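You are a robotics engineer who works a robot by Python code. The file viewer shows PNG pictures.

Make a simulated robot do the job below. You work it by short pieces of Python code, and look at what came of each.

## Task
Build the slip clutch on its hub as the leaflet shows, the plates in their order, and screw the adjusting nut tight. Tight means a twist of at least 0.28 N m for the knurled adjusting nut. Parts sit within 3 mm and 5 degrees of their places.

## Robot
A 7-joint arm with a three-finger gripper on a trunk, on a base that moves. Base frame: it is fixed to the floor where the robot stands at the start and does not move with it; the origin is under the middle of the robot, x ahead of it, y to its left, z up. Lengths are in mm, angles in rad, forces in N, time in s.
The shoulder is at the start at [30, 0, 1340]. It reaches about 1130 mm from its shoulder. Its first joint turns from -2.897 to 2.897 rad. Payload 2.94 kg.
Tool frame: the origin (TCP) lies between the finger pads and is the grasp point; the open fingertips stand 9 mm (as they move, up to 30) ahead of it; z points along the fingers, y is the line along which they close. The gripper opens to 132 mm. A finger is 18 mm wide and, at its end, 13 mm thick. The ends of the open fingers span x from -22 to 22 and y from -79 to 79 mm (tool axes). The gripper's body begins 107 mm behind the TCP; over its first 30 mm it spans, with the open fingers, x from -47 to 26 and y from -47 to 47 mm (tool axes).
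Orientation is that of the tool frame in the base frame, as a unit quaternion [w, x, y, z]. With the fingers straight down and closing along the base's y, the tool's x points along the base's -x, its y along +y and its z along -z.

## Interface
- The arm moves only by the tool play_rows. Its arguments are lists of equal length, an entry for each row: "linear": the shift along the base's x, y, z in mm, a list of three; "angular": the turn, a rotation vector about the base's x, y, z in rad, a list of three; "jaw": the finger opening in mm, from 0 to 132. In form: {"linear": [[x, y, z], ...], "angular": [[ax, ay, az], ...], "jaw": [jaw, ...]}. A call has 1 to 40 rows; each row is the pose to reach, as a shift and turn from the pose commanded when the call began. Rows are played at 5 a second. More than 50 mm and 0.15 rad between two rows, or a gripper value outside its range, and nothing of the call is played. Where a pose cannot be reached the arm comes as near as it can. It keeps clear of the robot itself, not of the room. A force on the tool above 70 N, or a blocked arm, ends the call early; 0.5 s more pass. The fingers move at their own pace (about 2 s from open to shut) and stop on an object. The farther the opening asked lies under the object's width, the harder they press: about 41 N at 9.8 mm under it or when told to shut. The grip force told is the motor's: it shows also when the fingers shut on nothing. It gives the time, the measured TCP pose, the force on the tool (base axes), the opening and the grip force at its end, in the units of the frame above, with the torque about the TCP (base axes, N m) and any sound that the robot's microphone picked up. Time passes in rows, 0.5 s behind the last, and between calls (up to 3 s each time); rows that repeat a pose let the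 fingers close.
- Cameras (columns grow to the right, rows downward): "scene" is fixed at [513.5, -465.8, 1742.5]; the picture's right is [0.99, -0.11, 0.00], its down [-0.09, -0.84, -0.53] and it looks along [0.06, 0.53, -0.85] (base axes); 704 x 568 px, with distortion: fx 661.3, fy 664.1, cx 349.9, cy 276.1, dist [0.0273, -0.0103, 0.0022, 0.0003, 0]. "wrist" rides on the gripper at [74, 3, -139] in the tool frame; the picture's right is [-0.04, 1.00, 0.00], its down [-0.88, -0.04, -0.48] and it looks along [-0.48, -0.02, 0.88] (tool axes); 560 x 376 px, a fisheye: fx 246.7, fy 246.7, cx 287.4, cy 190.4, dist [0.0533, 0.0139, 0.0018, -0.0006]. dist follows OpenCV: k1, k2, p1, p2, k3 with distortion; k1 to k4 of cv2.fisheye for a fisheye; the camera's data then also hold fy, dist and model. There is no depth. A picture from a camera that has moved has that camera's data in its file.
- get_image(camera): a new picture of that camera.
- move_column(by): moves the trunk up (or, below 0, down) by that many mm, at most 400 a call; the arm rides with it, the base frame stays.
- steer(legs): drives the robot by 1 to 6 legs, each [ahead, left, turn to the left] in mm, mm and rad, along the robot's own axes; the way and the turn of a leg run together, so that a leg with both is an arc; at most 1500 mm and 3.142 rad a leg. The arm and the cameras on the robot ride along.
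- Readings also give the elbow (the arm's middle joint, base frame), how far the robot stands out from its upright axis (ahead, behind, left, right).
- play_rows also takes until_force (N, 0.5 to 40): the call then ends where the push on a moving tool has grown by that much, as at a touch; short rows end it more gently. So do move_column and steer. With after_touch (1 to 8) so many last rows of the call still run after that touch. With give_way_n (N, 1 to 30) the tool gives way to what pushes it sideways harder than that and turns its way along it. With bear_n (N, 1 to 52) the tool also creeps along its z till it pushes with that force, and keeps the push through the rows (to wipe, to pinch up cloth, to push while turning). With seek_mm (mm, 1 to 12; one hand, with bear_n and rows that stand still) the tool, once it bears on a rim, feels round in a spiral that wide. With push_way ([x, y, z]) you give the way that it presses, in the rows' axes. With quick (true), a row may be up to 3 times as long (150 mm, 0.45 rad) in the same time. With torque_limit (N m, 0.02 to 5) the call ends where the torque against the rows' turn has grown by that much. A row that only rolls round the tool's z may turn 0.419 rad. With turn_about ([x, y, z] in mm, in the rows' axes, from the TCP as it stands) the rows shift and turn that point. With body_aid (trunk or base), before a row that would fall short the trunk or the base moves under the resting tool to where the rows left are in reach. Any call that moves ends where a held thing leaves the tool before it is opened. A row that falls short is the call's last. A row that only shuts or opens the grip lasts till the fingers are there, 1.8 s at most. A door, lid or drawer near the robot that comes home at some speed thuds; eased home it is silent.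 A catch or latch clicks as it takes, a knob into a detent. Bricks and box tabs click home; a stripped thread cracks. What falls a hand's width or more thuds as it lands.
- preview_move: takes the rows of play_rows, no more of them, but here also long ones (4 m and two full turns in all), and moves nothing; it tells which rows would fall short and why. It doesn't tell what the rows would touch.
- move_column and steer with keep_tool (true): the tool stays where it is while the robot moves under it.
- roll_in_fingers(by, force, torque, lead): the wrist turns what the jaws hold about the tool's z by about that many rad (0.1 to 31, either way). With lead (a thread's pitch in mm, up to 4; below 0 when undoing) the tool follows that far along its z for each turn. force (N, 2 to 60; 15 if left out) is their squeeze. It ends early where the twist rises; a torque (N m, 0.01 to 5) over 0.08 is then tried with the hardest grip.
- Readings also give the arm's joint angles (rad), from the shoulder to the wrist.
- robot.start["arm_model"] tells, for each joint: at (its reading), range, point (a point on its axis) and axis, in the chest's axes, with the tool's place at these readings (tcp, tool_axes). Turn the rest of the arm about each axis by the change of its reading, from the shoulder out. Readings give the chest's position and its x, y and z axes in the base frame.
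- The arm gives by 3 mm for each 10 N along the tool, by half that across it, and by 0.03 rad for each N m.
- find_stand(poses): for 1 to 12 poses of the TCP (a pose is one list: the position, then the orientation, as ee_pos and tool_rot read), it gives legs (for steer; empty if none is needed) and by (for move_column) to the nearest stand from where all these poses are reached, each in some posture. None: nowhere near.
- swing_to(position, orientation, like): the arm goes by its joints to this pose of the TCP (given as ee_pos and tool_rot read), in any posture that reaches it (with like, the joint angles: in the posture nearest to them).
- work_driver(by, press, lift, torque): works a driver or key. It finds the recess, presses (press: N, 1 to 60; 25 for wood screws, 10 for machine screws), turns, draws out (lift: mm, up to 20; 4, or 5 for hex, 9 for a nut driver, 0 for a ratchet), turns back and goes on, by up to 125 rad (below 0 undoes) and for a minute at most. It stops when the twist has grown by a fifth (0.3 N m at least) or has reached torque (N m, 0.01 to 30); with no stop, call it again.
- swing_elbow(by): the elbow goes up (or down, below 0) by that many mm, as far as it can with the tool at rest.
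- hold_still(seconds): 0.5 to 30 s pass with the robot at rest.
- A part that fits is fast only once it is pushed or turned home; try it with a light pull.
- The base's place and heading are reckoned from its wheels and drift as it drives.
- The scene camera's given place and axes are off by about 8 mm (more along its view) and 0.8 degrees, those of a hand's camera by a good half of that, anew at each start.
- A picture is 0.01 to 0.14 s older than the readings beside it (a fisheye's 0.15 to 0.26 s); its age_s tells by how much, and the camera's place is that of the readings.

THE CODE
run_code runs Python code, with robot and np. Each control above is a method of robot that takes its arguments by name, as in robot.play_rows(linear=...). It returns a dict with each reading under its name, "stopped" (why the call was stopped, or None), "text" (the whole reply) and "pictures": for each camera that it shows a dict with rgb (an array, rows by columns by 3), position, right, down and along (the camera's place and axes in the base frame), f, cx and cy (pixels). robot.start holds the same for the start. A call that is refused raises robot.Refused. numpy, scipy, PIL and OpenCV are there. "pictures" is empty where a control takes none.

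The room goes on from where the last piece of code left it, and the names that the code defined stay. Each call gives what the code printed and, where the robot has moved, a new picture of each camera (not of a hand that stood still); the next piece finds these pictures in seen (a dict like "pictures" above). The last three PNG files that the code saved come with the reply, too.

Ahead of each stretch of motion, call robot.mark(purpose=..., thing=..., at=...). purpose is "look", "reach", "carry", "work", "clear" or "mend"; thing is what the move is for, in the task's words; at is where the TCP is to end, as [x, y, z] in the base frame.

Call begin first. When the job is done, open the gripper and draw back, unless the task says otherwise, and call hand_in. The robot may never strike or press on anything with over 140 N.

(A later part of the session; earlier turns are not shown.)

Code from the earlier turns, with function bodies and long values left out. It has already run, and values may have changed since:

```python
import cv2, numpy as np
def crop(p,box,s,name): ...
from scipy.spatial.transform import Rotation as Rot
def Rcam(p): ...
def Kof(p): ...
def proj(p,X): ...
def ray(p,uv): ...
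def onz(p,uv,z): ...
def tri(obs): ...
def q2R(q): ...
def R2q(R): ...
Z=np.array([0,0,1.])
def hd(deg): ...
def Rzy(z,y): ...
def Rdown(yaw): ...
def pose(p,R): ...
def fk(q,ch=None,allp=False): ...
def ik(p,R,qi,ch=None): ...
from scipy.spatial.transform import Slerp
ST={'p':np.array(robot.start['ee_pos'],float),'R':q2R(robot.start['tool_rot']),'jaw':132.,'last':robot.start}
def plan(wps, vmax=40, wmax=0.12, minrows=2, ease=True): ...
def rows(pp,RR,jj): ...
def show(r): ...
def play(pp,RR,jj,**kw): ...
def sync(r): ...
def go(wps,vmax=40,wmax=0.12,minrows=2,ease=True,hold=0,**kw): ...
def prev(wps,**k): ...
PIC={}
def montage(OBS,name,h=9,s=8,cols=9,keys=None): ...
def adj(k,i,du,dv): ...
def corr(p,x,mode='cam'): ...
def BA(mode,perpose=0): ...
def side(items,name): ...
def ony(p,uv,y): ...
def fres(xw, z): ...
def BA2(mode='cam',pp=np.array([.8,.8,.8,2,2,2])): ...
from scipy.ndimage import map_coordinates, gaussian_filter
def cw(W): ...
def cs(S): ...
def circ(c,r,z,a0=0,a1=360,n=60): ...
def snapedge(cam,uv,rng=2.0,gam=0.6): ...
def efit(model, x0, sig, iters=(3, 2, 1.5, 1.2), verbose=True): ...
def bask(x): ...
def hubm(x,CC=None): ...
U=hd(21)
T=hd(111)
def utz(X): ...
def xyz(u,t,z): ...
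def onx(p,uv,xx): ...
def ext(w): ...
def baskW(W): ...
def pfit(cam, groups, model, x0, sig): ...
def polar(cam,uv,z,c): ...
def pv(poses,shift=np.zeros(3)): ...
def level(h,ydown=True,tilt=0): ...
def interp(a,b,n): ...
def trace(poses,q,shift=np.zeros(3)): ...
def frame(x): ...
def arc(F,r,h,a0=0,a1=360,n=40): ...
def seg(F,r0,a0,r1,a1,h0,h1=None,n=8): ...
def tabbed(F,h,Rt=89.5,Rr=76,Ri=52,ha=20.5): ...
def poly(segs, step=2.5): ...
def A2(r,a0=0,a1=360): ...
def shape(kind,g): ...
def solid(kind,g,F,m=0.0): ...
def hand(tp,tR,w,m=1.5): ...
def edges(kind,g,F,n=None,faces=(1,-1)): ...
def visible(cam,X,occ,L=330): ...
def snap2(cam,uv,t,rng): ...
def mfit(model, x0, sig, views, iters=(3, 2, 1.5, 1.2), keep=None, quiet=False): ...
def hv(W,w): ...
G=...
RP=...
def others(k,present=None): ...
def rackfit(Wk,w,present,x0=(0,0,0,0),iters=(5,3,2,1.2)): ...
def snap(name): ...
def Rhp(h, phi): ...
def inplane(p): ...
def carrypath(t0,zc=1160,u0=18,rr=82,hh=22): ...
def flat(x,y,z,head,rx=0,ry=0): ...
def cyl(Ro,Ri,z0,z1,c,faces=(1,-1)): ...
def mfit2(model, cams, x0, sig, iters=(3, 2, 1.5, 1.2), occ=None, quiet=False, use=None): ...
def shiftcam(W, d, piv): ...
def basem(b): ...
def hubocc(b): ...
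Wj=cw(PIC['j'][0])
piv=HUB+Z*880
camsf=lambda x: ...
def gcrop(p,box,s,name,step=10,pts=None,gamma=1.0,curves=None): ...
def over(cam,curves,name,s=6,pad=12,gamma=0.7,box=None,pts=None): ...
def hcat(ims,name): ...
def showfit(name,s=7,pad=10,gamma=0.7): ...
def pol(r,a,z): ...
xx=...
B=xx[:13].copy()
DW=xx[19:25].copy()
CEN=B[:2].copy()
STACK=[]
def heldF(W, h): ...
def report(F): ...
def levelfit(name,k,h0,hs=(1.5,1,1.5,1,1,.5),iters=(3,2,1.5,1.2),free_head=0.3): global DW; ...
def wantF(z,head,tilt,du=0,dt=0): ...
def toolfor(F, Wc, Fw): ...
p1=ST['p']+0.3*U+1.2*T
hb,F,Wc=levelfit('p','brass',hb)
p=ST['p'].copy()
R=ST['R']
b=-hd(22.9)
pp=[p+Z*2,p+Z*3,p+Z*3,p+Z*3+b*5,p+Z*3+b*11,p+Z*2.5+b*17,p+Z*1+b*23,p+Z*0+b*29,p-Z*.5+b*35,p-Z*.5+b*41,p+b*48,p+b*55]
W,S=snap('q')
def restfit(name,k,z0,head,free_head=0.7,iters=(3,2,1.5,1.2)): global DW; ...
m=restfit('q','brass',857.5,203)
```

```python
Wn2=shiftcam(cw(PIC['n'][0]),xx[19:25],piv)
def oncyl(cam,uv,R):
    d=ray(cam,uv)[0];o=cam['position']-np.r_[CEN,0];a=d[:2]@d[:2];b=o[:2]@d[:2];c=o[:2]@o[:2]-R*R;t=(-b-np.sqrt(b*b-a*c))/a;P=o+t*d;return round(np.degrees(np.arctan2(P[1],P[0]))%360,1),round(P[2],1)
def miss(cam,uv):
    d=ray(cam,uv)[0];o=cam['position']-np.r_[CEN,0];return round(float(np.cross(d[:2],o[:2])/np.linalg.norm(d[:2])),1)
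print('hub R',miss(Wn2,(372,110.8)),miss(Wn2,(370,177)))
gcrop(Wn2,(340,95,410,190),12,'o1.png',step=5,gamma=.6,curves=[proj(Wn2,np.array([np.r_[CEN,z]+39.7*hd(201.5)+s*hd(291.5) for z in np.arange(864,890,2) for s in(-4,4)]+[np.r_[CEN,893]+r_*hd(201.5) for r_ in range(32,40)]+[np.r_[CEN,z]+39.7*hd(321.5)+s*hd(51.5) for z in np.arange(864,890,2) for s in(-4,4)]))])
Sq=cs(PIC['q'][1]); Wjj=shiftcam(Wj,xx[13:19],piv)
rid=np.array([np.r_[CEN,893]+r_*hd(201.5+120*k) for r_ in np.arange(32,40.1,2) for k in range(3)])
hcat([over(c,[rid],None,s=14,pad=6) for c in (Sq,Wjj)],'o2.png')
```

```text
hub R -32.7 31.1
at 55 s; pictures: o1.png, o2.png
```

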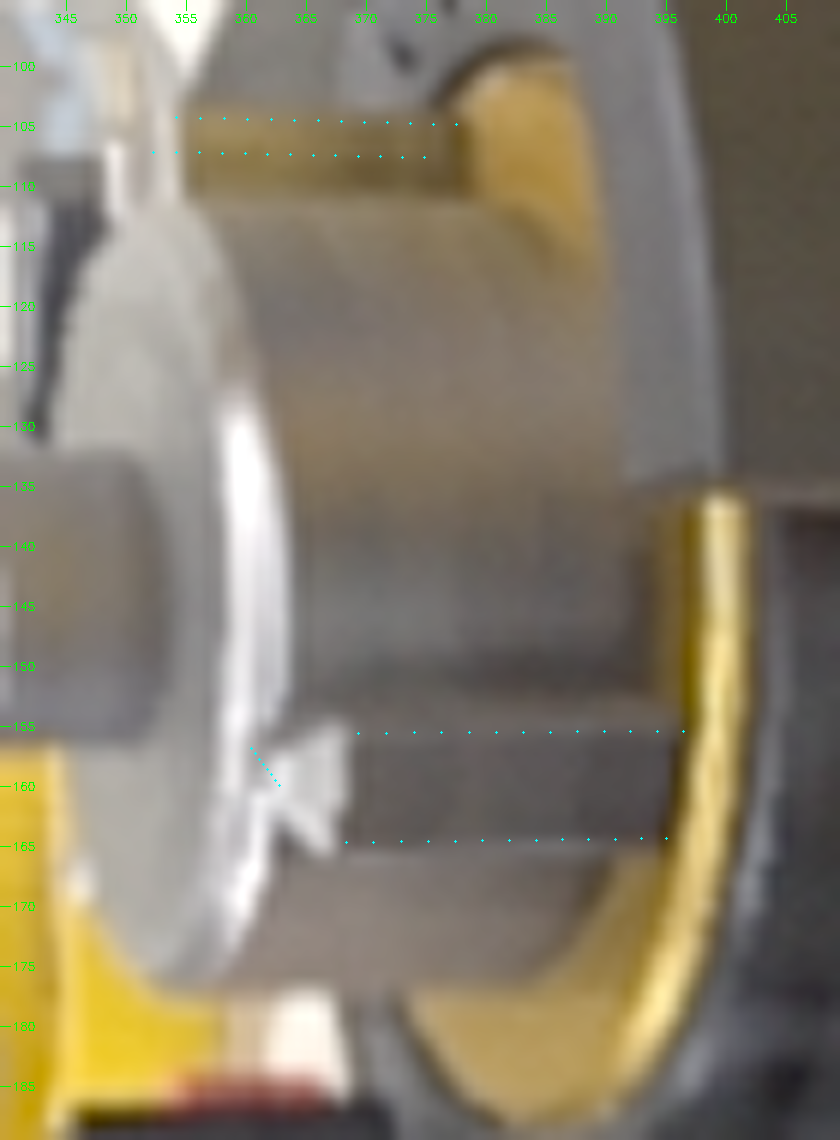

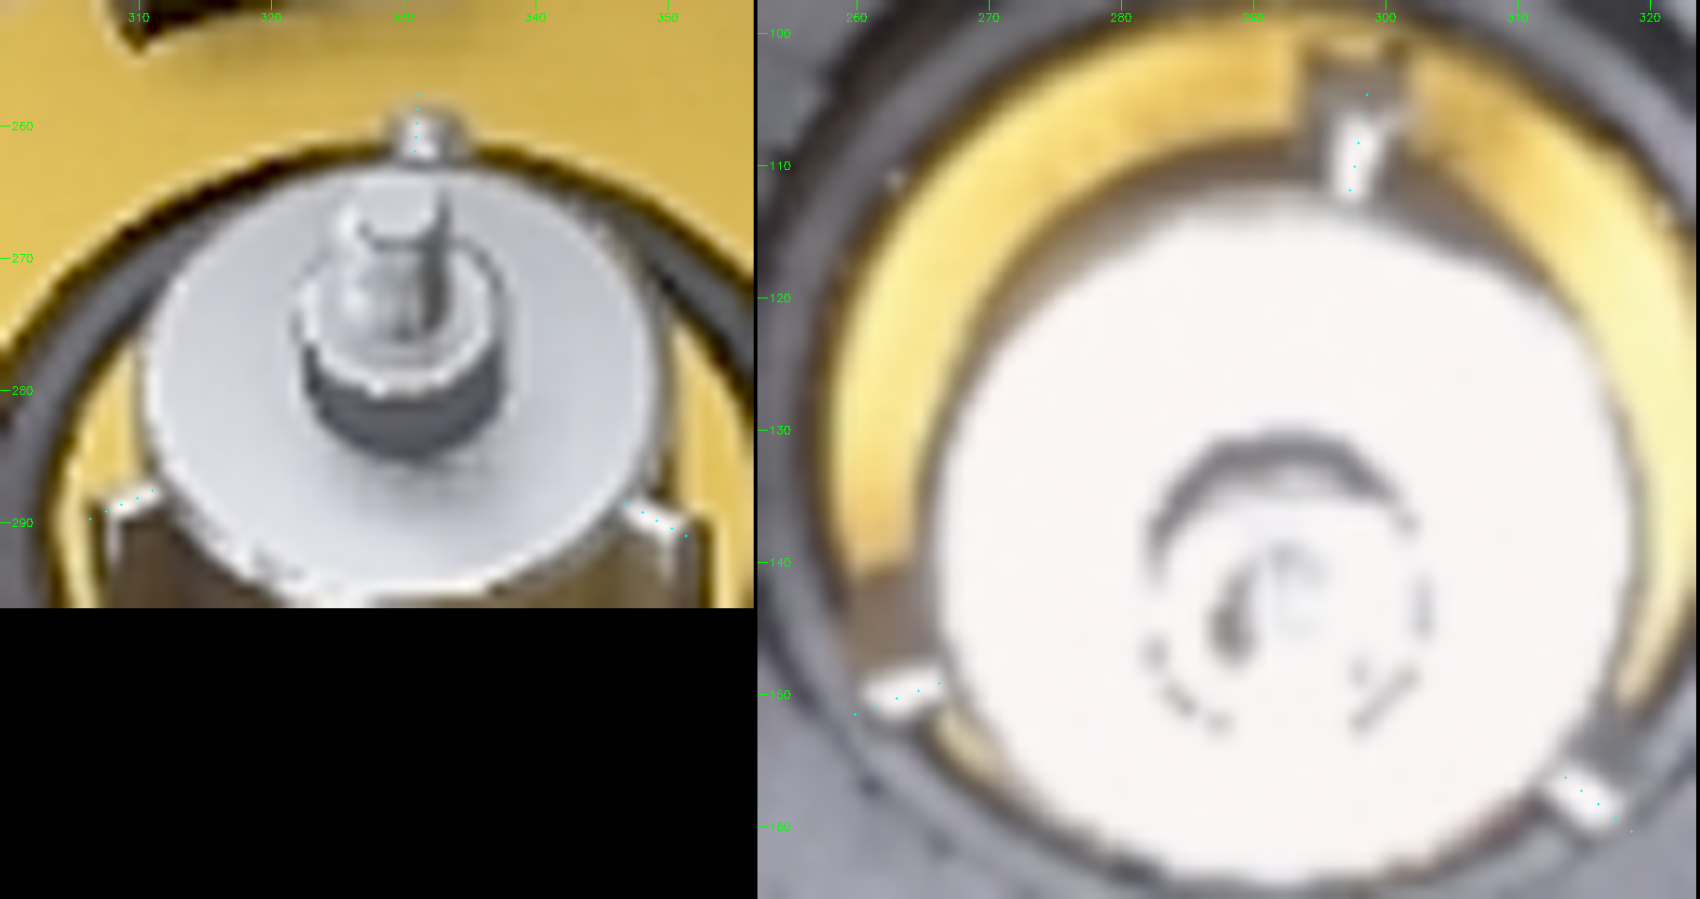

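```python
KEYH=201.2; CENH=np.array([527.6,79.9])
for k in('fr1','fr2'): RP[k][5]=-6; G[k]=('key',[75.2,33,41,5.5,3.9])
DR=np.array([3.6,0.4,1.5])   # rack: reported minus world, in u,t,z
def graspose(k,rt,ang,d=None):
    d=DR if d is None else d
    c=xyz(*(np.array(RP[k][:3])+d[:3])); e=np.cos(np.radians(ang))*Z+np.sin(np.radians(ang))*hd(21.2)
    return c+e*rt,Rzy(-e,hd(111.2)),e
def backpath(pg,Rg,jaw,zt=1060):
    ug,tg,zg=utz(pg); w=[(xyz(-128,-8,950),Rhp(13,9),jaw)]
    for u,f,z,phi,dh in ((-90,.27,zt-30,28,0),(-55,.5,zt,55,0),(-18,.74,zt,76,-4)):
        p=xyz(u,tg*f,z); w.append((p,Rhp(inplane(p)+dh,phi),jaw))
    Rm=Slerp([0,1],Rot.from_matrix([w[-1][1],Rg]))(.65).as_matrix()
    w+=[(xyz(ug-3,tg*.96,(zt+zg)/2+8),Rm,jaw),(pg,Rg,jaw)]
    return w
pg,Rg,e=graspose('fr1',120,6)
robot.mark(purpose='reach',thing='first friction plate',at=[float(v) for v in pg-45*e])
wp=backpath(pg,Rg,16); prev(wp)
pp,RR,jj=plan(wp); print(trace(list(zip(pp,RR)),np.array(ST['last']['joint angles']))[::2].round(2))
```

```text
24 every row is in reach
[[ 0.55  0.78  1.4   1.18 -0.91 -1.62 -1.73  0.  ]
 [ 0.41  0.5   1.41  1.48 -0.59 -1.59 -1.7   0.  ]
 [ 0.24  0.28  1.29  1.73 -0.26 -1.38 -1.6   0.  ]
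 [ 0.12  0.16  1.13  1.85 -0.01 -1.06 -1.57  0.  ]
 [ 0.13  0.11  0.96  1.88 -0.01 -0.63 -1.56  0.  ]
 [ 0.14  0.15  0.81  1.8  -0.02 -0.22 -1.55  0.  ]
 [ 0.15  0.31  0.64  1.67 -0.07  0.15 -1.46  0.  ]
 [ 0.15  0.43  0.56  1.52 -0.09  0.42 -1.32  0.  ]
 [ 0.14  0.53  0.51  1.4  -0.12  0.56 -1.06  0.  ]
 [ 0.14  0.63  0.46  1.29 -0.12  0.69 -0.85  0.  ]
 [ 0.14  0.73  0.43  1.2  -0.1   0.8  -0.66  0.  ]
 [ 0.15  0.82  0.4   1.13 -0.07  0.87 -0.51  0.  ]]
at 55 s; pictures: scene, wrist
```

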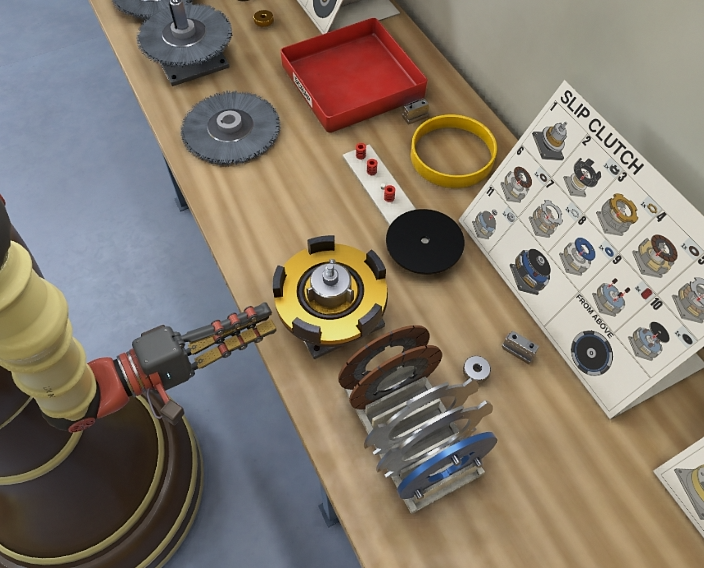

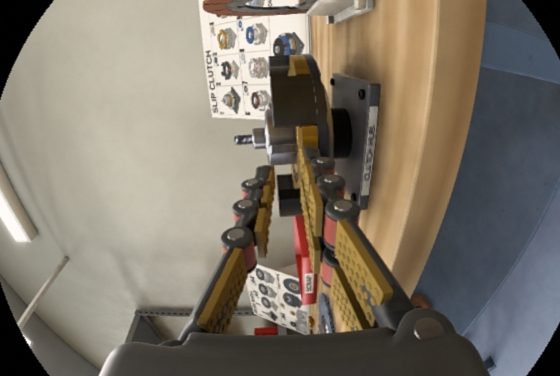

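```python
r=go(wp,hold=1)
INRACK=['fr1','fr2','st1','st2','blue']
def rackcheck(name,k,rt,ang):
    global DR
    W,S=snap(name); Wk=cw(W); d=rackfit(Wk,W['w'],INRACK,np.r_[DR,0],iters=(4,3,2,1.2)); DR=d[:3].copy()
    pg,Rg,e=graspose(k,rt,ang); dl=pg-W['tp']; print('move along e',round(dl@e,1),'side u,t',round(dl@np.cross(hd(111.2),e),1),round(dl@T,1),'turn',(Rot.from_matrix(Rg@W['tR'].T).as_rotvec()*57.3).round(2))
    return dl,e
dl,e=rackcheck('r','fr1',46+28.5,6); showfit('o1.png',s=5)
```

```text
t 61.3 pos [610.0, -47.8, 998.7] F [0.3, -0.4, -0.1] T [-0.01, -0.01, 0.02] w 15.6 g 0.1 stop None
   q [0.154, 0.721, 0.565, 1.021, -0.065, 0.92, -0.483] cmd-meas [-0.   1.2 -2.1] [-0.1   0.15 -0.02]
   > joints allow a turn about the tool's z of: [3.491, -2.443]
mfit [ 2.8 -2.8  1.1  0.1] sd [0.  0.  0.1 0. ] med px 0.19 n 987
move along e -47.0 side u,t -0.3 -2.0 turn [ 0.07  0.05 -0.12]
at 61 s; pictures: scene, wrist, o1.png
```

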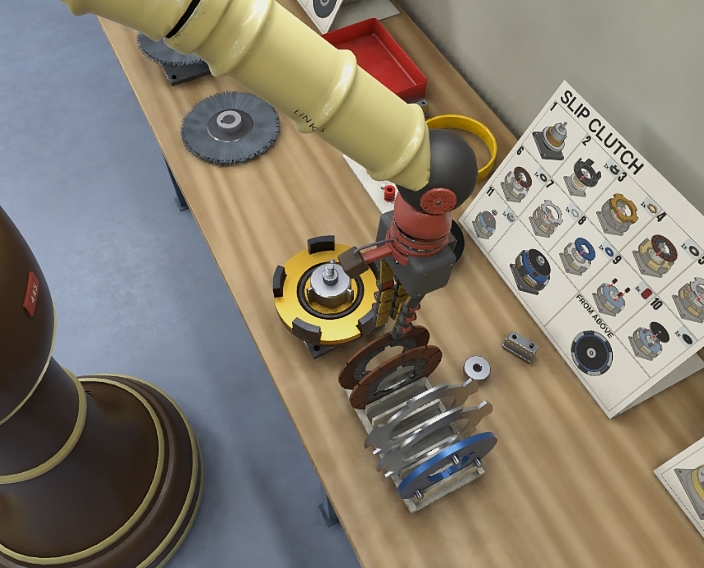

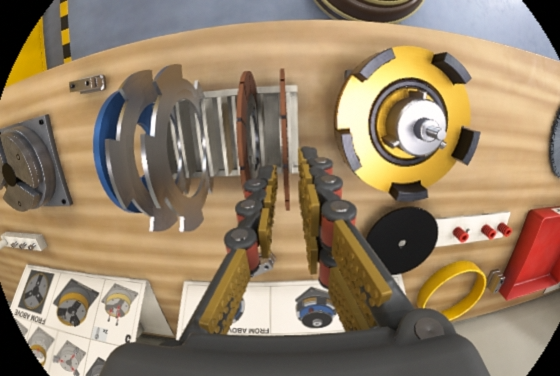

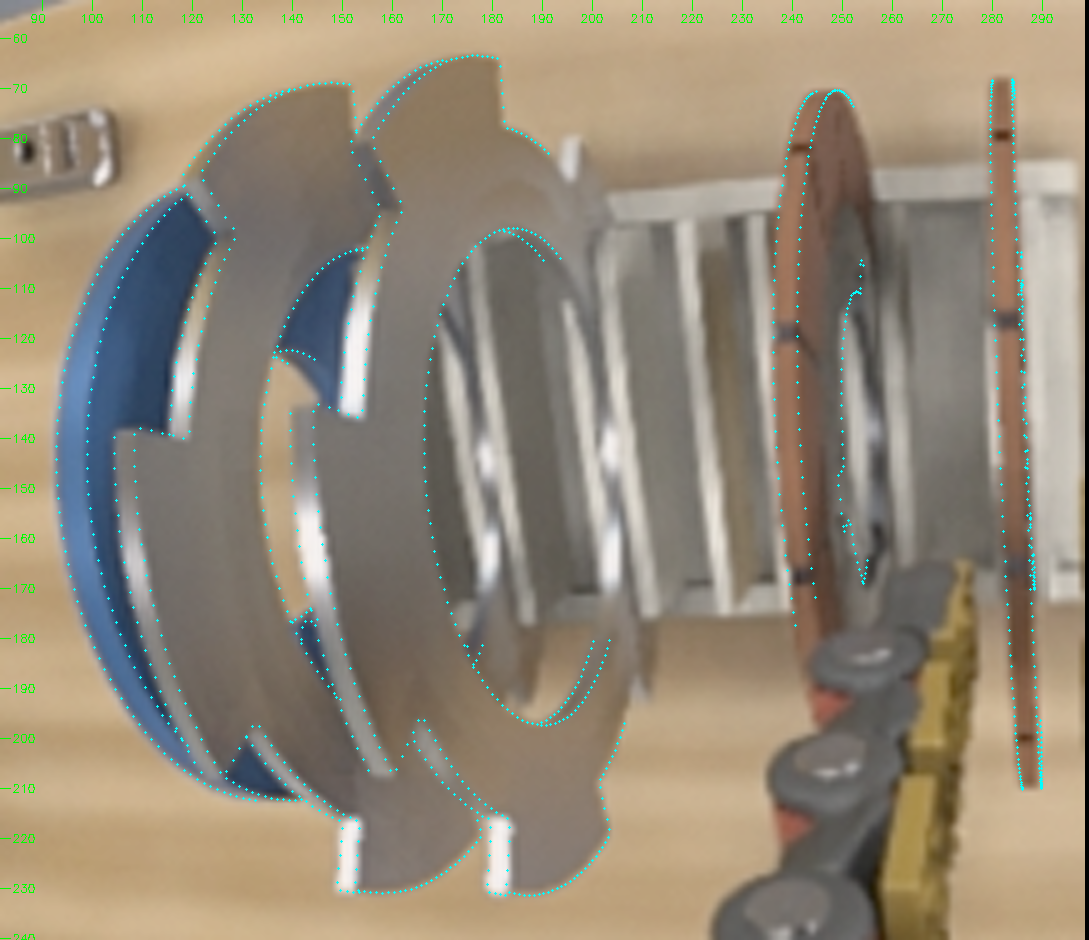

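```python
def descend_grip(dl,e,jaw):
    al=dl@e; sd=dl-al*e-0.3*T; p=ST['p']+sd
    r=go([(p-e*10,None,jaw),(p+al*e,None,jaw)],vmax=12,until_force=8)
    if not r['stopped']: r=play([ST['p']]*2,[ST['R']]*2,[0]*2)
    return r
r=descend_grip(dl,e,16)
def carry2(zc,rr,zend=950,hh=KEYH-180):
    u0,t0,z0=utz(ST['p']); w=carrypath(t0,zc,u0,rr,hh); w[0]=(w[0][0],ST['R']); w[1]=(w[1][0],ST['R'])
    w[-2]=(xyz(-rr+6,-14,1000),w[-2][1]); w[-1]=(xyz(-rr+7,-3,zend+7),Rhp(hh,0))
    return [(ST['p']+Z*20,None,0)]+w
wp=carry2(1120,74.5,945); prev(wp,vmax=34,wmax=.11)
```

```text
t 63.8 pos [605.7, -51.5, 952.0] F [-0.7, 0.8, 0.8] T [0.0, -0.03, -0.01] w 15.6 g 0.2 stop None
   q [0.161, 0.787, 0.581, 0.995, -0.068, 0.864, -0.483] cmd-meas [ 0.2  0.9 -2. ] [ 0.03  0.06 -0.03]
   > joints allow a turn about the tool's z of: [3.491, -2.443]
t 65.2 pos [605.8, -51.3, 952.3] F [-0.1, -0.6, 0.0] T [-0.04, -0.03, 0.01] w 4.1 g 39.1 stop None
   q [0.159, 0.787, 0.581, 0.995, -0.068, 0.864, -0.482] cmd-meas [ 0.1  0.7 -2.3] [ 0.03  0.06 -0.03]
   > mean force: [0.07, -0.07, -0.01]
   > joints allow a turn about the tool's z of: [3.491, -2.443]
31 every row is in reach
at 65 s; pictures: scene, wrist
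```

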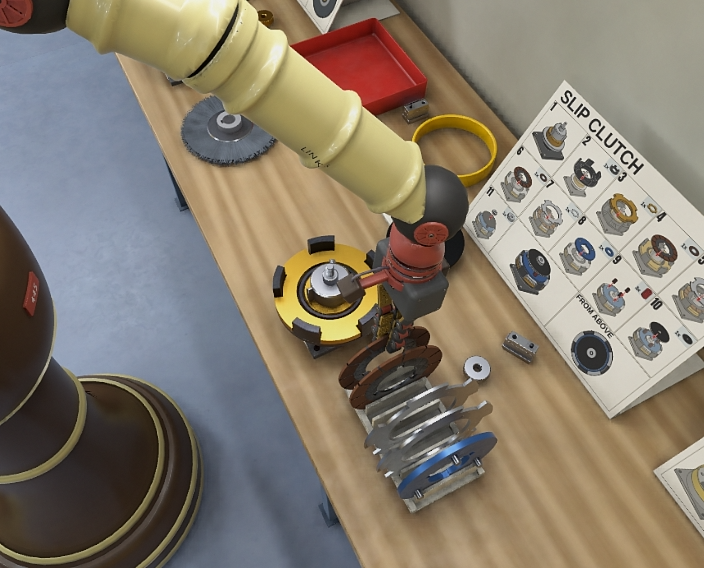

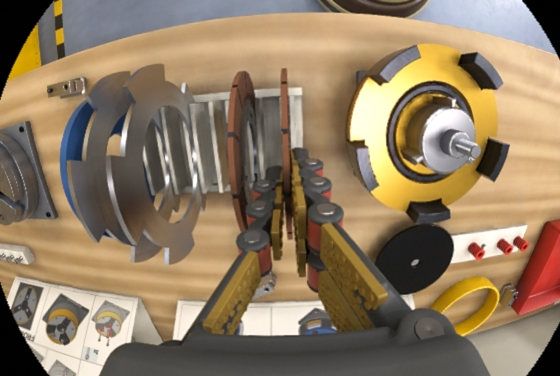

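```python
robot.mark(purpose='carry',thing='first friction plate',at=[float(v) for v in xyz(-68,-2.5,893)])
wp=wp+[(xyz(-67.8,-2.5,916),Rhp(KEYH-180,1.5))]
r=go(wp,vmax=34,wmax=.11,hold=1)
snap('s1'); hb,F,Wc=levelfit('s1','fr1',[0,0.5,74.5,0,0,0],hs=(1.5,.7,1.5,1.5,.7,.5),iters=(4,3,2,1.5,1.2)); showfit('o1.png',s=6)
```

```text
t 72.2 pos [465.8, 54.2, 917.3] F [0.3, -1.3, -2.4] T [-0.02, 0.19, 0.01] w 4.1 g 39.2 stop None
   q [0.382, 0.665, 1.461, 1.119, -0.754, -1.618, -1.641] cmd-meas [-0.3 -0.8 -1.3] [ 0.02 -0.36 -0.12]
   > joints allow a turn about the tool's z of: [4.712, -1.396]
mfit [ -7.3  -0.9  -8.3  -0.3   0.3   0.    0.6   0.6  75.8   0.9  -0.8   0.2 203. ] 
  sd [0.3 0.1 0.1 0.1 0.1 0.1 0.1 0.1 0.3 0.3 0.1 0.1 0.1] med px 0.26 n 1291
plate u,t,z 0.5 -1.2 905.2 heading 202.2 far side down by 3.03 left side down by -0.23
tool (world) u,t,z [-75.2  -1.1 908.9]
at 72 s; pictures: scene, wrist, o1.png
```

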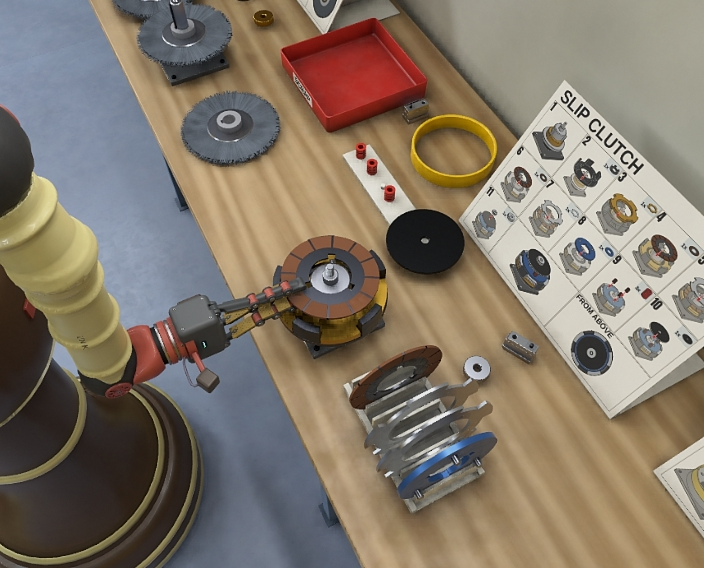

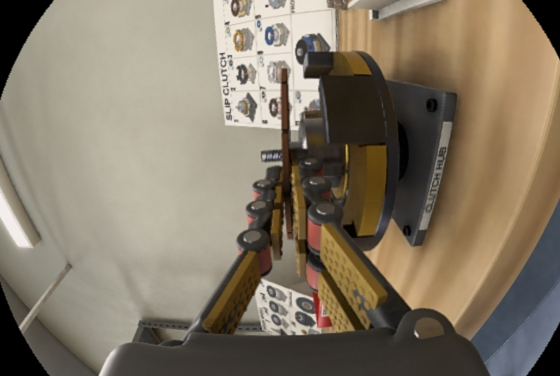

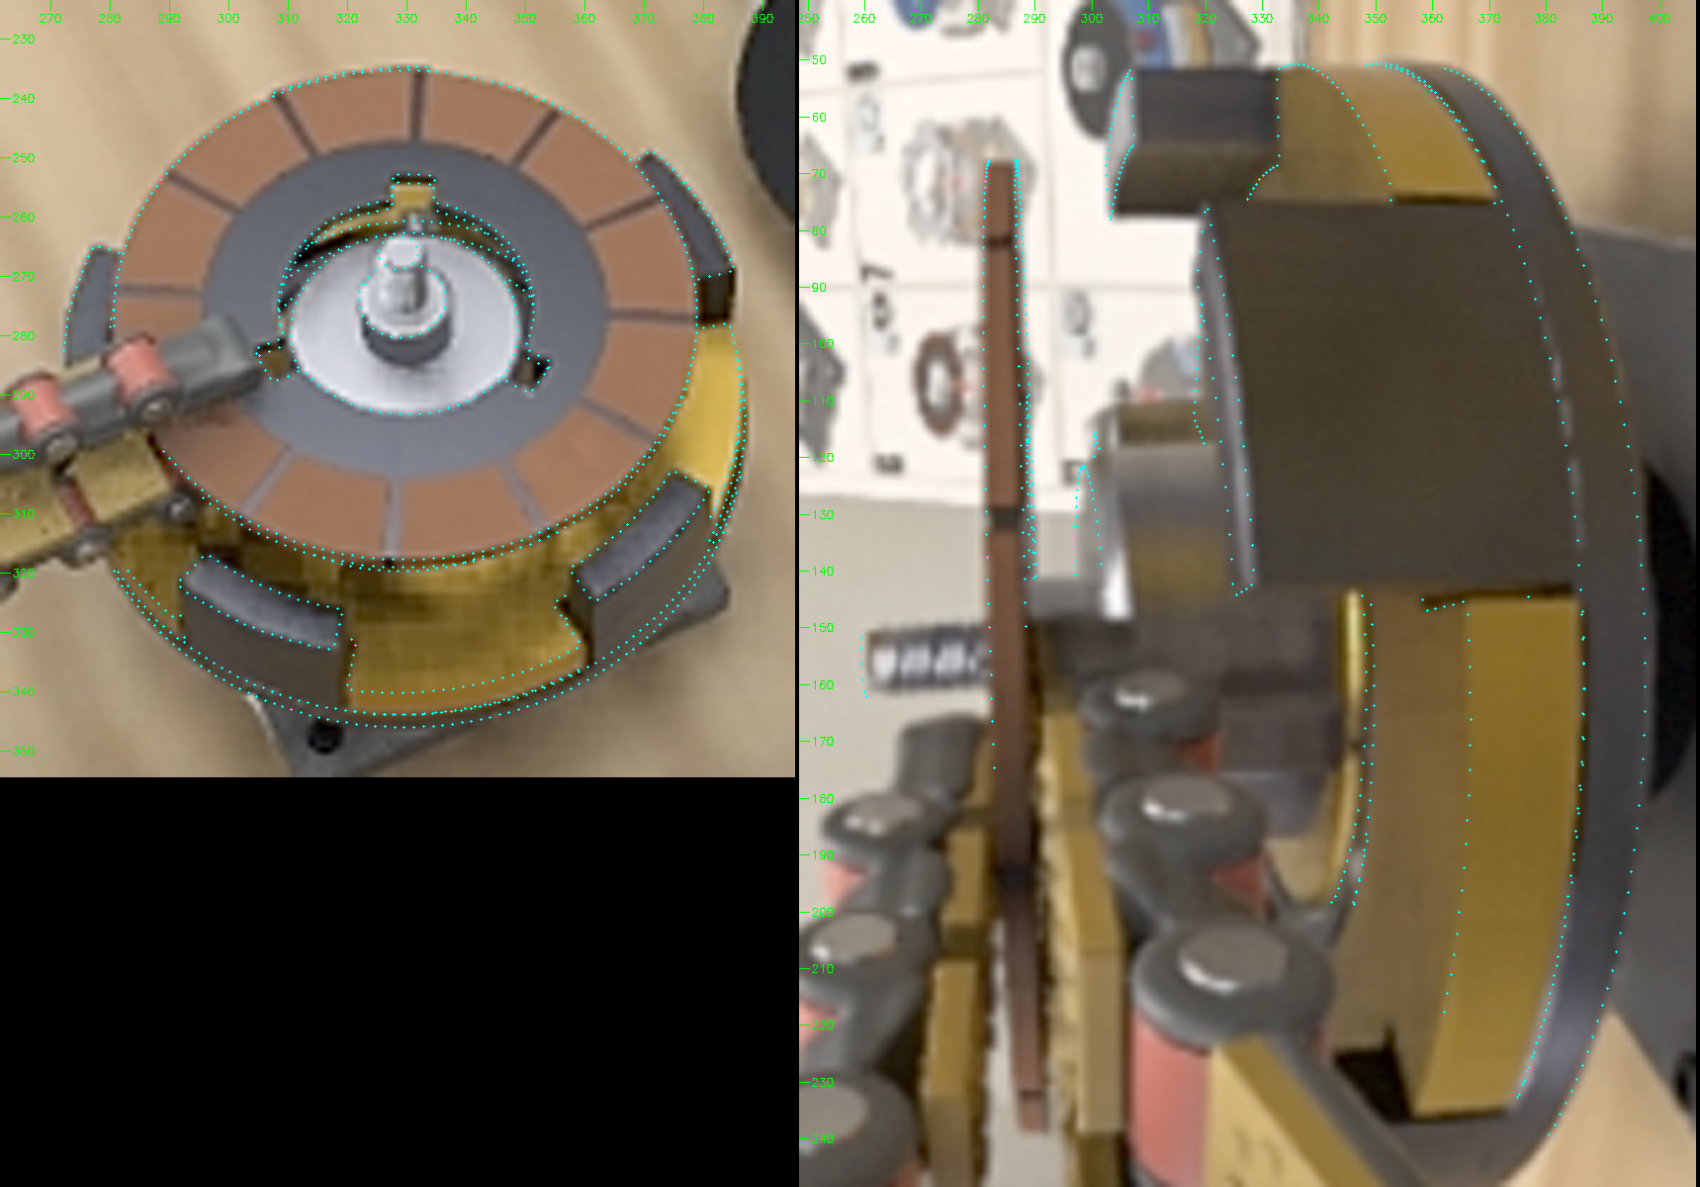

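```python
def groove_head(name,F,h=1.95):
    S=cs(PIC[name][1]); im=S['rgb'].astype(float); red=im[...,0]-im[...,2]
    a=np.arange(-180,180,0.25); prof=0
    for r_ in np.arange(56,72,1.5):
        uv=proj(S,F[0]+np.c_[r_*np.cos(np.radians(a)),r_*np.sin(np.radians(a)),np.full(len(a),h)]@F[1].T); prof=prof+map_coordinates(red,[uv[:,1],uv[:,0]],order=1)
    out=[]
    for k in range(-5,6):
        if abs(k)<2: continue
        m=abs(a-30*k)<6; p=np.median(prof[m])-prof[m]; p=np.clip(p-0.3*p.max(),0,None); out.append((a[m]@p)/p.sum()-30*k)
    e=F[1][:,0]; h0=np.degrees(np.arctan2(e[1],e[0]))%360; print(np.round(out,1),'heading by grooves',round(h0+np.mean(out),2)); return h0+np.mean(out)
gh=groove_head('s1',F)
```

```text
[-0.3 -0.   0.1 -0.1  0.   0.  -0.2 -0.4] heading by grooves 202.08
at 72 s; pictures: none, as the robot has not moved
```

```python
def hubF(z,head,tilt):
    Fw=wantF(z,head,tilt); return np.r_[CENH,z],Fw[1]
p1,R1=toolfor(F,Wc,hubF(899,KEYH,3)); p2,R2=toolfor(F,Wc,hubF(884.5,KEYH,3))
r=go([(p1,R1,0),(p2,R2,0)],vmax=4,until_force=5)
snap('s2'); hb,F,Wc=levelfit('s2','fr1',hb,hs=(1,.7,1,1,.7,.5)); showfit('o1.png',s=6)
```

```text
t 74.3 pos [464.3, 55.0, 901.0] F [2.4, 1.1, -3.5] T [-0.06, 0.27, 0.02] w 4.1 g 39.6 stop stopped in row 8: the force on the tool changed by as much as was asked; the commanded pose now lies on the row's line, as far along as the tool got
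   q [0.374, 0.726, 1.461, 1.068, -0.735, -1.639, -1.651] cmd-meas [ 0.2  0.  -5.8] [-0.13  0.22 -0.51]
   > joints allow a turn about the tool's z of: [4.712, -1.396]
   > stopped in row 8: the force on the tool changed by as much as was asked; the commanded pose now lies on the row's line, as far along as the tool got
mfit [ -8.   -1.4  -8.4  -0.6   0.4   0.2  -0.1   0.1  75.7   1.   -0.5   0.4 203. ] 
  sd [0.3 0.1 0.1 0.1 0.1 0.1 0.1 0.1 0.3 0.4 0.1 0.1 0.1] med px 0.24 n 1152
plate u,t,z 0.3 -0.3 890.2 heading 201.9 far side down by 2.24 left side down by 0.21
tool (world) u,t,z [-75.4  -0.2 892.7]
at 74 s; pictures: scene, wrist, o1.png
```

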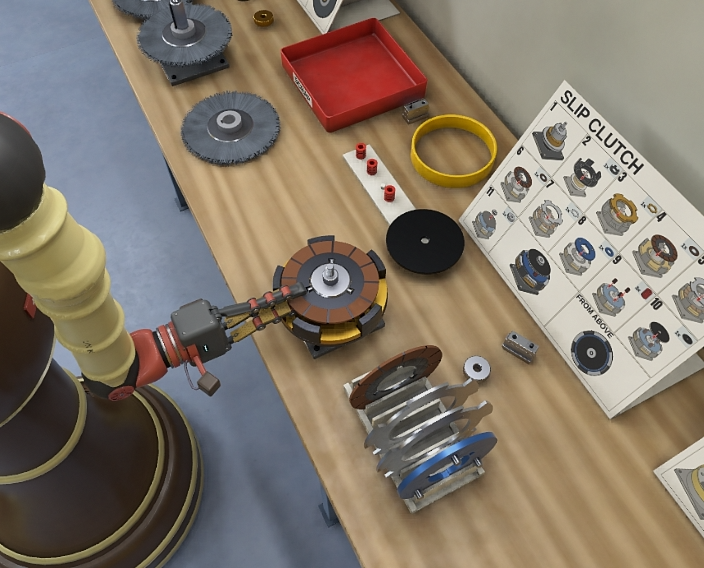

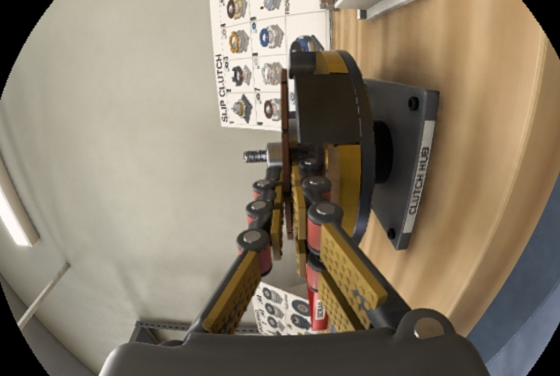

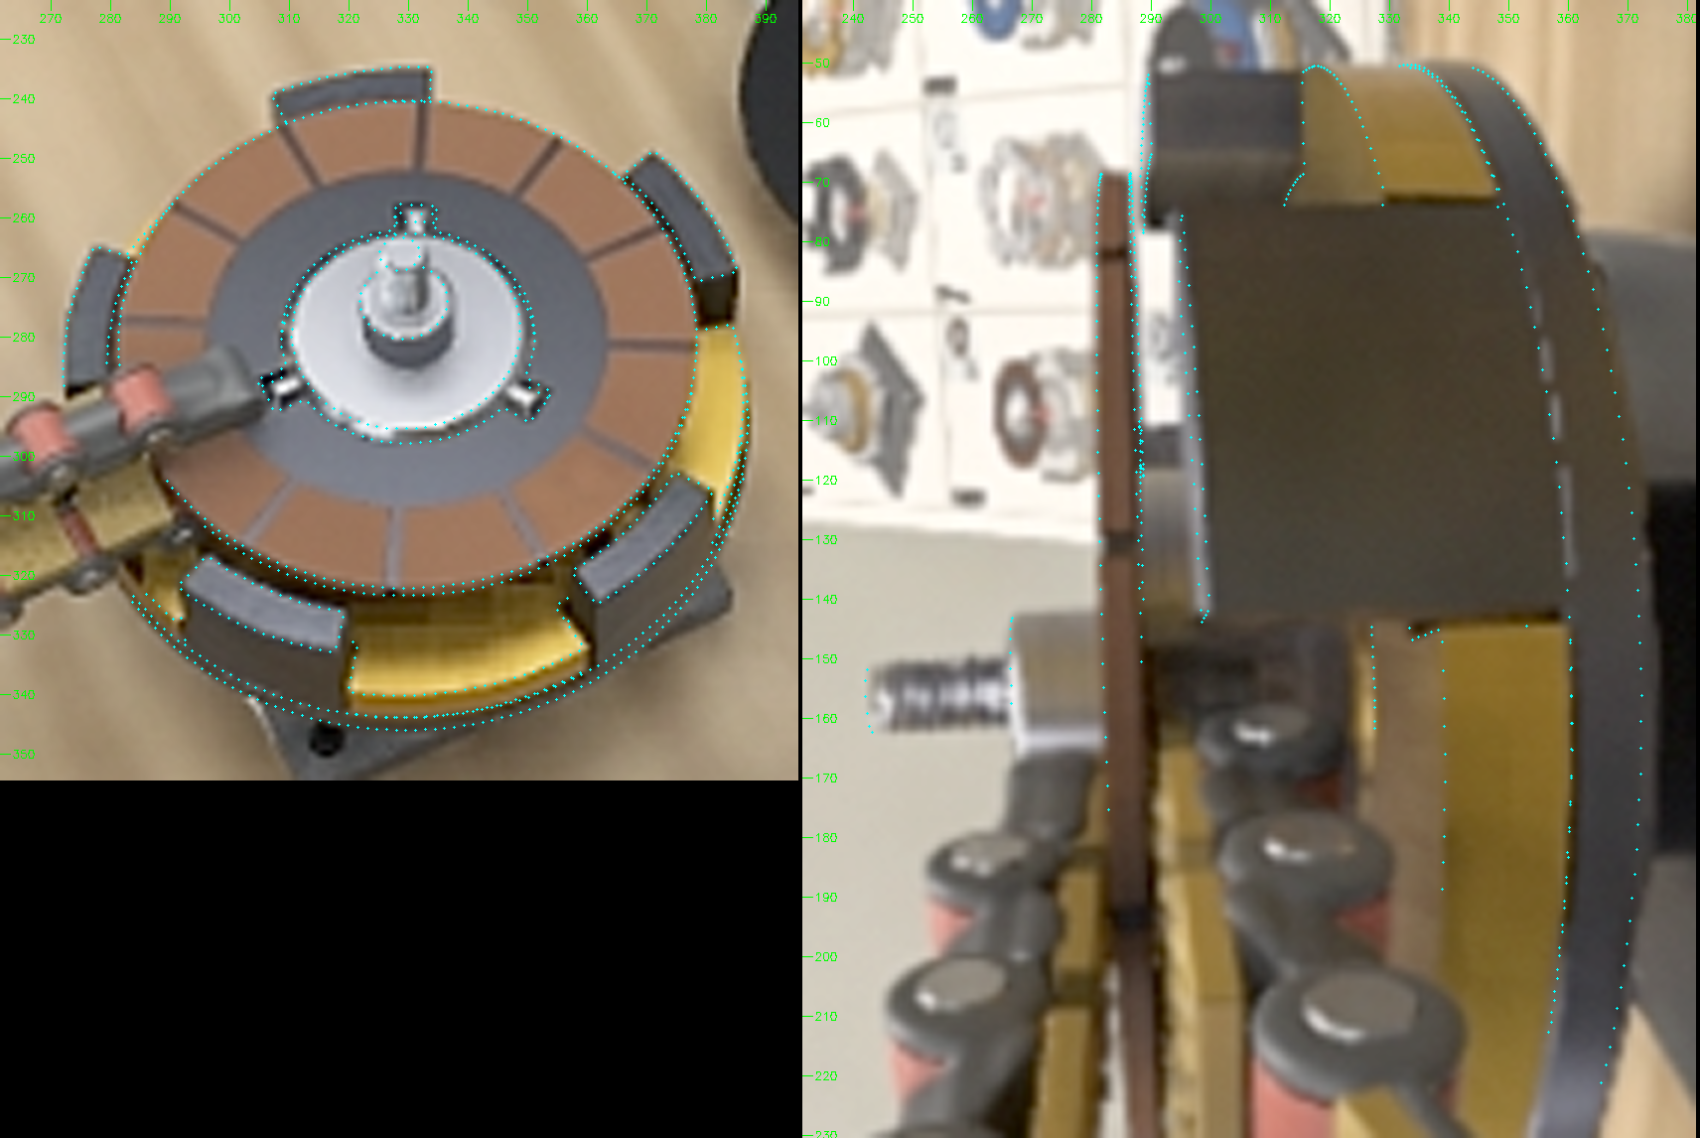

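```python
gh=groove_head('s2',F)
Fc=(F[0],Rot.from_euler('z',gh-np.degrees(np.arctan2(F[1][1,0],F[1][0,0]))%360,degrees=True).as_matrix()@F[1])
Fw=hubF(890,KEYH,2.6); Fw=(np.r_[F[0][:2],890.2]+0.7*U,Fw[1])
p1,R1=toolfor(Fc,Wc,Fw); print(p1-ST['p'])
r=go([(p1,R1,0),(p1-Z*6,R1,0)],vmax=1.6,ease=False,minrows=5,until_force=7)
snap('s3'); hb,F,Wc=levelfit('s3','fr1',hb,hs=(1,.7,1,1,.7,.5)); gh=groove_head('s3',F); gcrop(PIC['s3'][1],(295,245,370,315),14,'o1.png',gamma=.7)
```

```text
[-0.5 -0.3 -0.1 -0.2  0.1  0.1 -0.2 -0.5] heading by grooves 201.66
[0.454 0.826 0.499]
t 75.6 pos [463.8, 54.9, 894.3] F [-0.4, 0.8, -2.3] T [-0.08, 0.17, 0.03] w 4.1 g 39.7 stop None
   q [0.36, 0.733, 1.461, 1.066, -0.707, -1.632, -1.651] cmd-meas [1.  0.9 1.2] [ 0.14 -0.46  0.39]
   > joints allow a turn about the tool's z of: [4.712, -1.396]
mfit [ -4.8  -0.7  -7.1  -0.3   0.1   0.2   0.5   0.6  74.3   1.5  -0.9   0.4 203.1] 
  sd [0.4 0.2 0.1 0.1 0.1 0.2 0.2 0.1 0.4 0.5 0.1 0.1 0.1] med px 0.25 n 1078
plate u,t,z 0.2 -0.6 885.1 heading 201.5 far side down by 3.09 left side down by -0.07
tool (world) u,t,z [-74.    1.3 888.6]
[-0.9 -0.7 -0.4 -0.4 -0.5 -0.5 -0.8 -0.9] heading by grooves 200.85
at 76 s; pictures: scene, wrist, o1.png
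```

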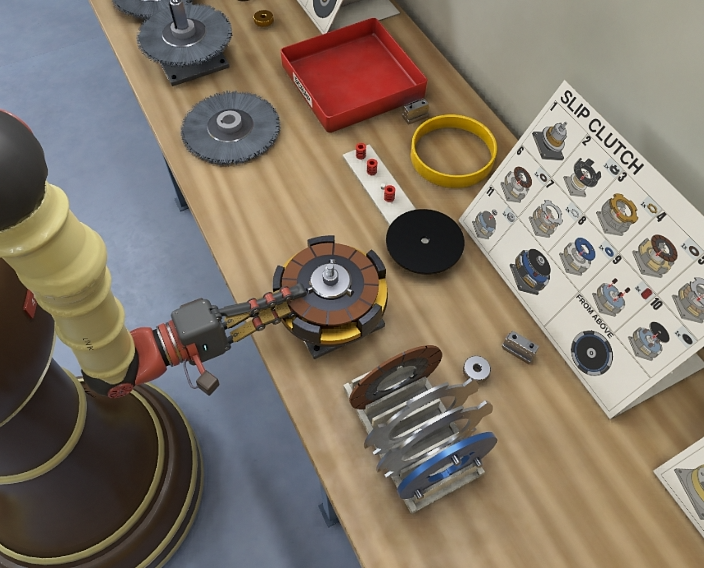

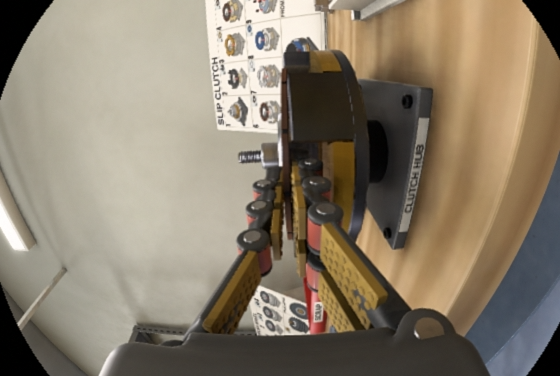

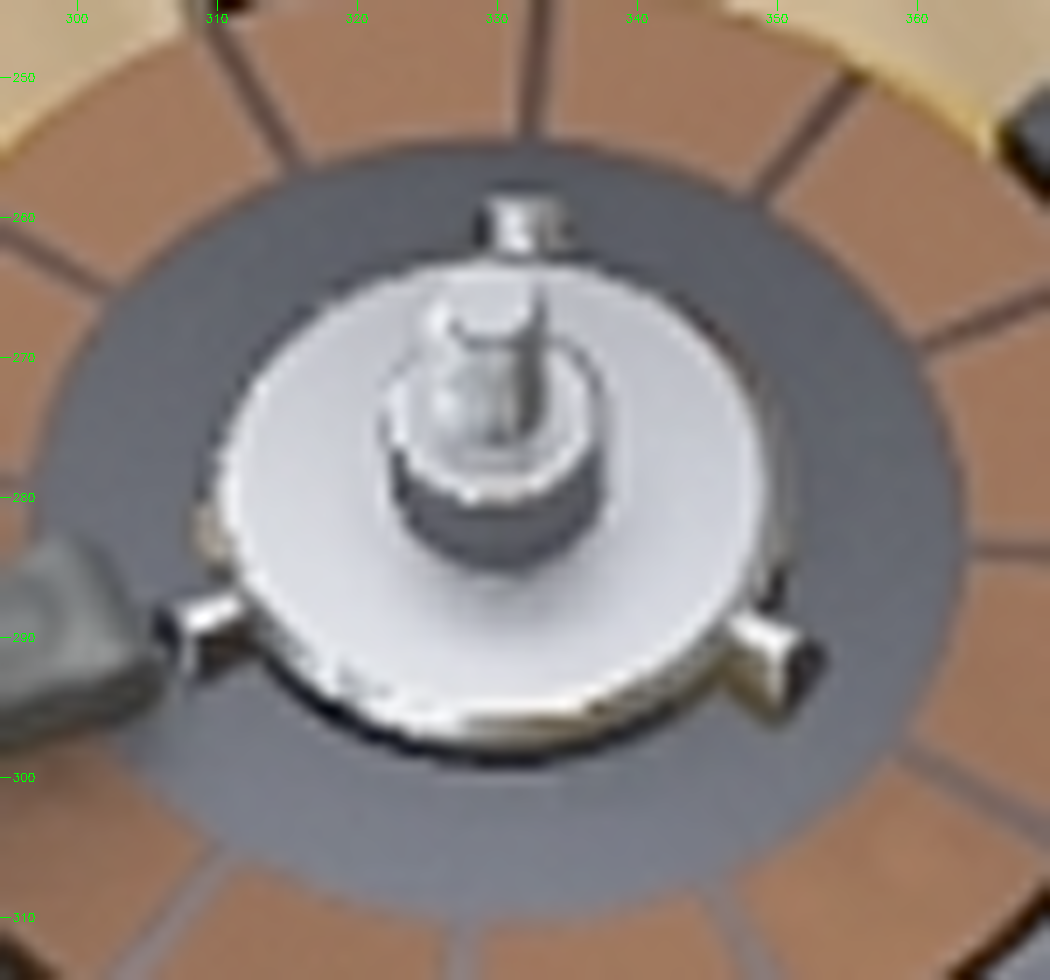

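```python
def release(jaw,up,dist,head=KEYH-180,thing=''):
    p=ST['p'].copy(); R=ST['R']; b=-hd(head)
    robot.mark(purpose='clear',thing=thing,at=[float(v) for v in p+b*dist+Z*up])
    pp=[p+Z*up*.7,p+Z*up,p+Z*up]+[p+Z*up+b*s for s in np.r_[4,np.arange(10,dist-3,7),dist]]
    return play(pp,[R]*len(pp),[jaw]*len(pp))
r=release(9.5,1.5,56,thing='first friction plate')
snap('s4'); m=restfit('s4','fr1',865.8,KEYH); showfit('o1.png',s=6)
```

```text
t 78.7 pos [412.6, 35.5, 897.2] F [-0.3, -1.0, 0.7] T [0.03, 0.01, 0.01] w 10.1 g 0.2 stop None
   q [0.501, 0.75, 1.447, 1.159, -0.853, -1.681, -1.737] cmd-meas [-0.1  0.1 -0.2] [ 0.2  -0.51  0.35]
   > joints allow a turn about the tool's z of: [4.887, -1.222]
mfit [-10.2  -1.6  -7.8  -0.3   0.2   0.5  -0.1   2.7 866.5 203.5   0.9   3.8 203. ] 
  sd [0.5 0.2 0.1 0.1 0.1 0.2 0.2 0.2 0.3 0.7 0.2 0.3 0.1] med px 0.27 n 1042
plate u,t,z 0.9 2.6 866.5 heading 203.5 far side down by 3.25 left side down by -2.19
at 79 s; pictures: scene, wrist, o1.png
```

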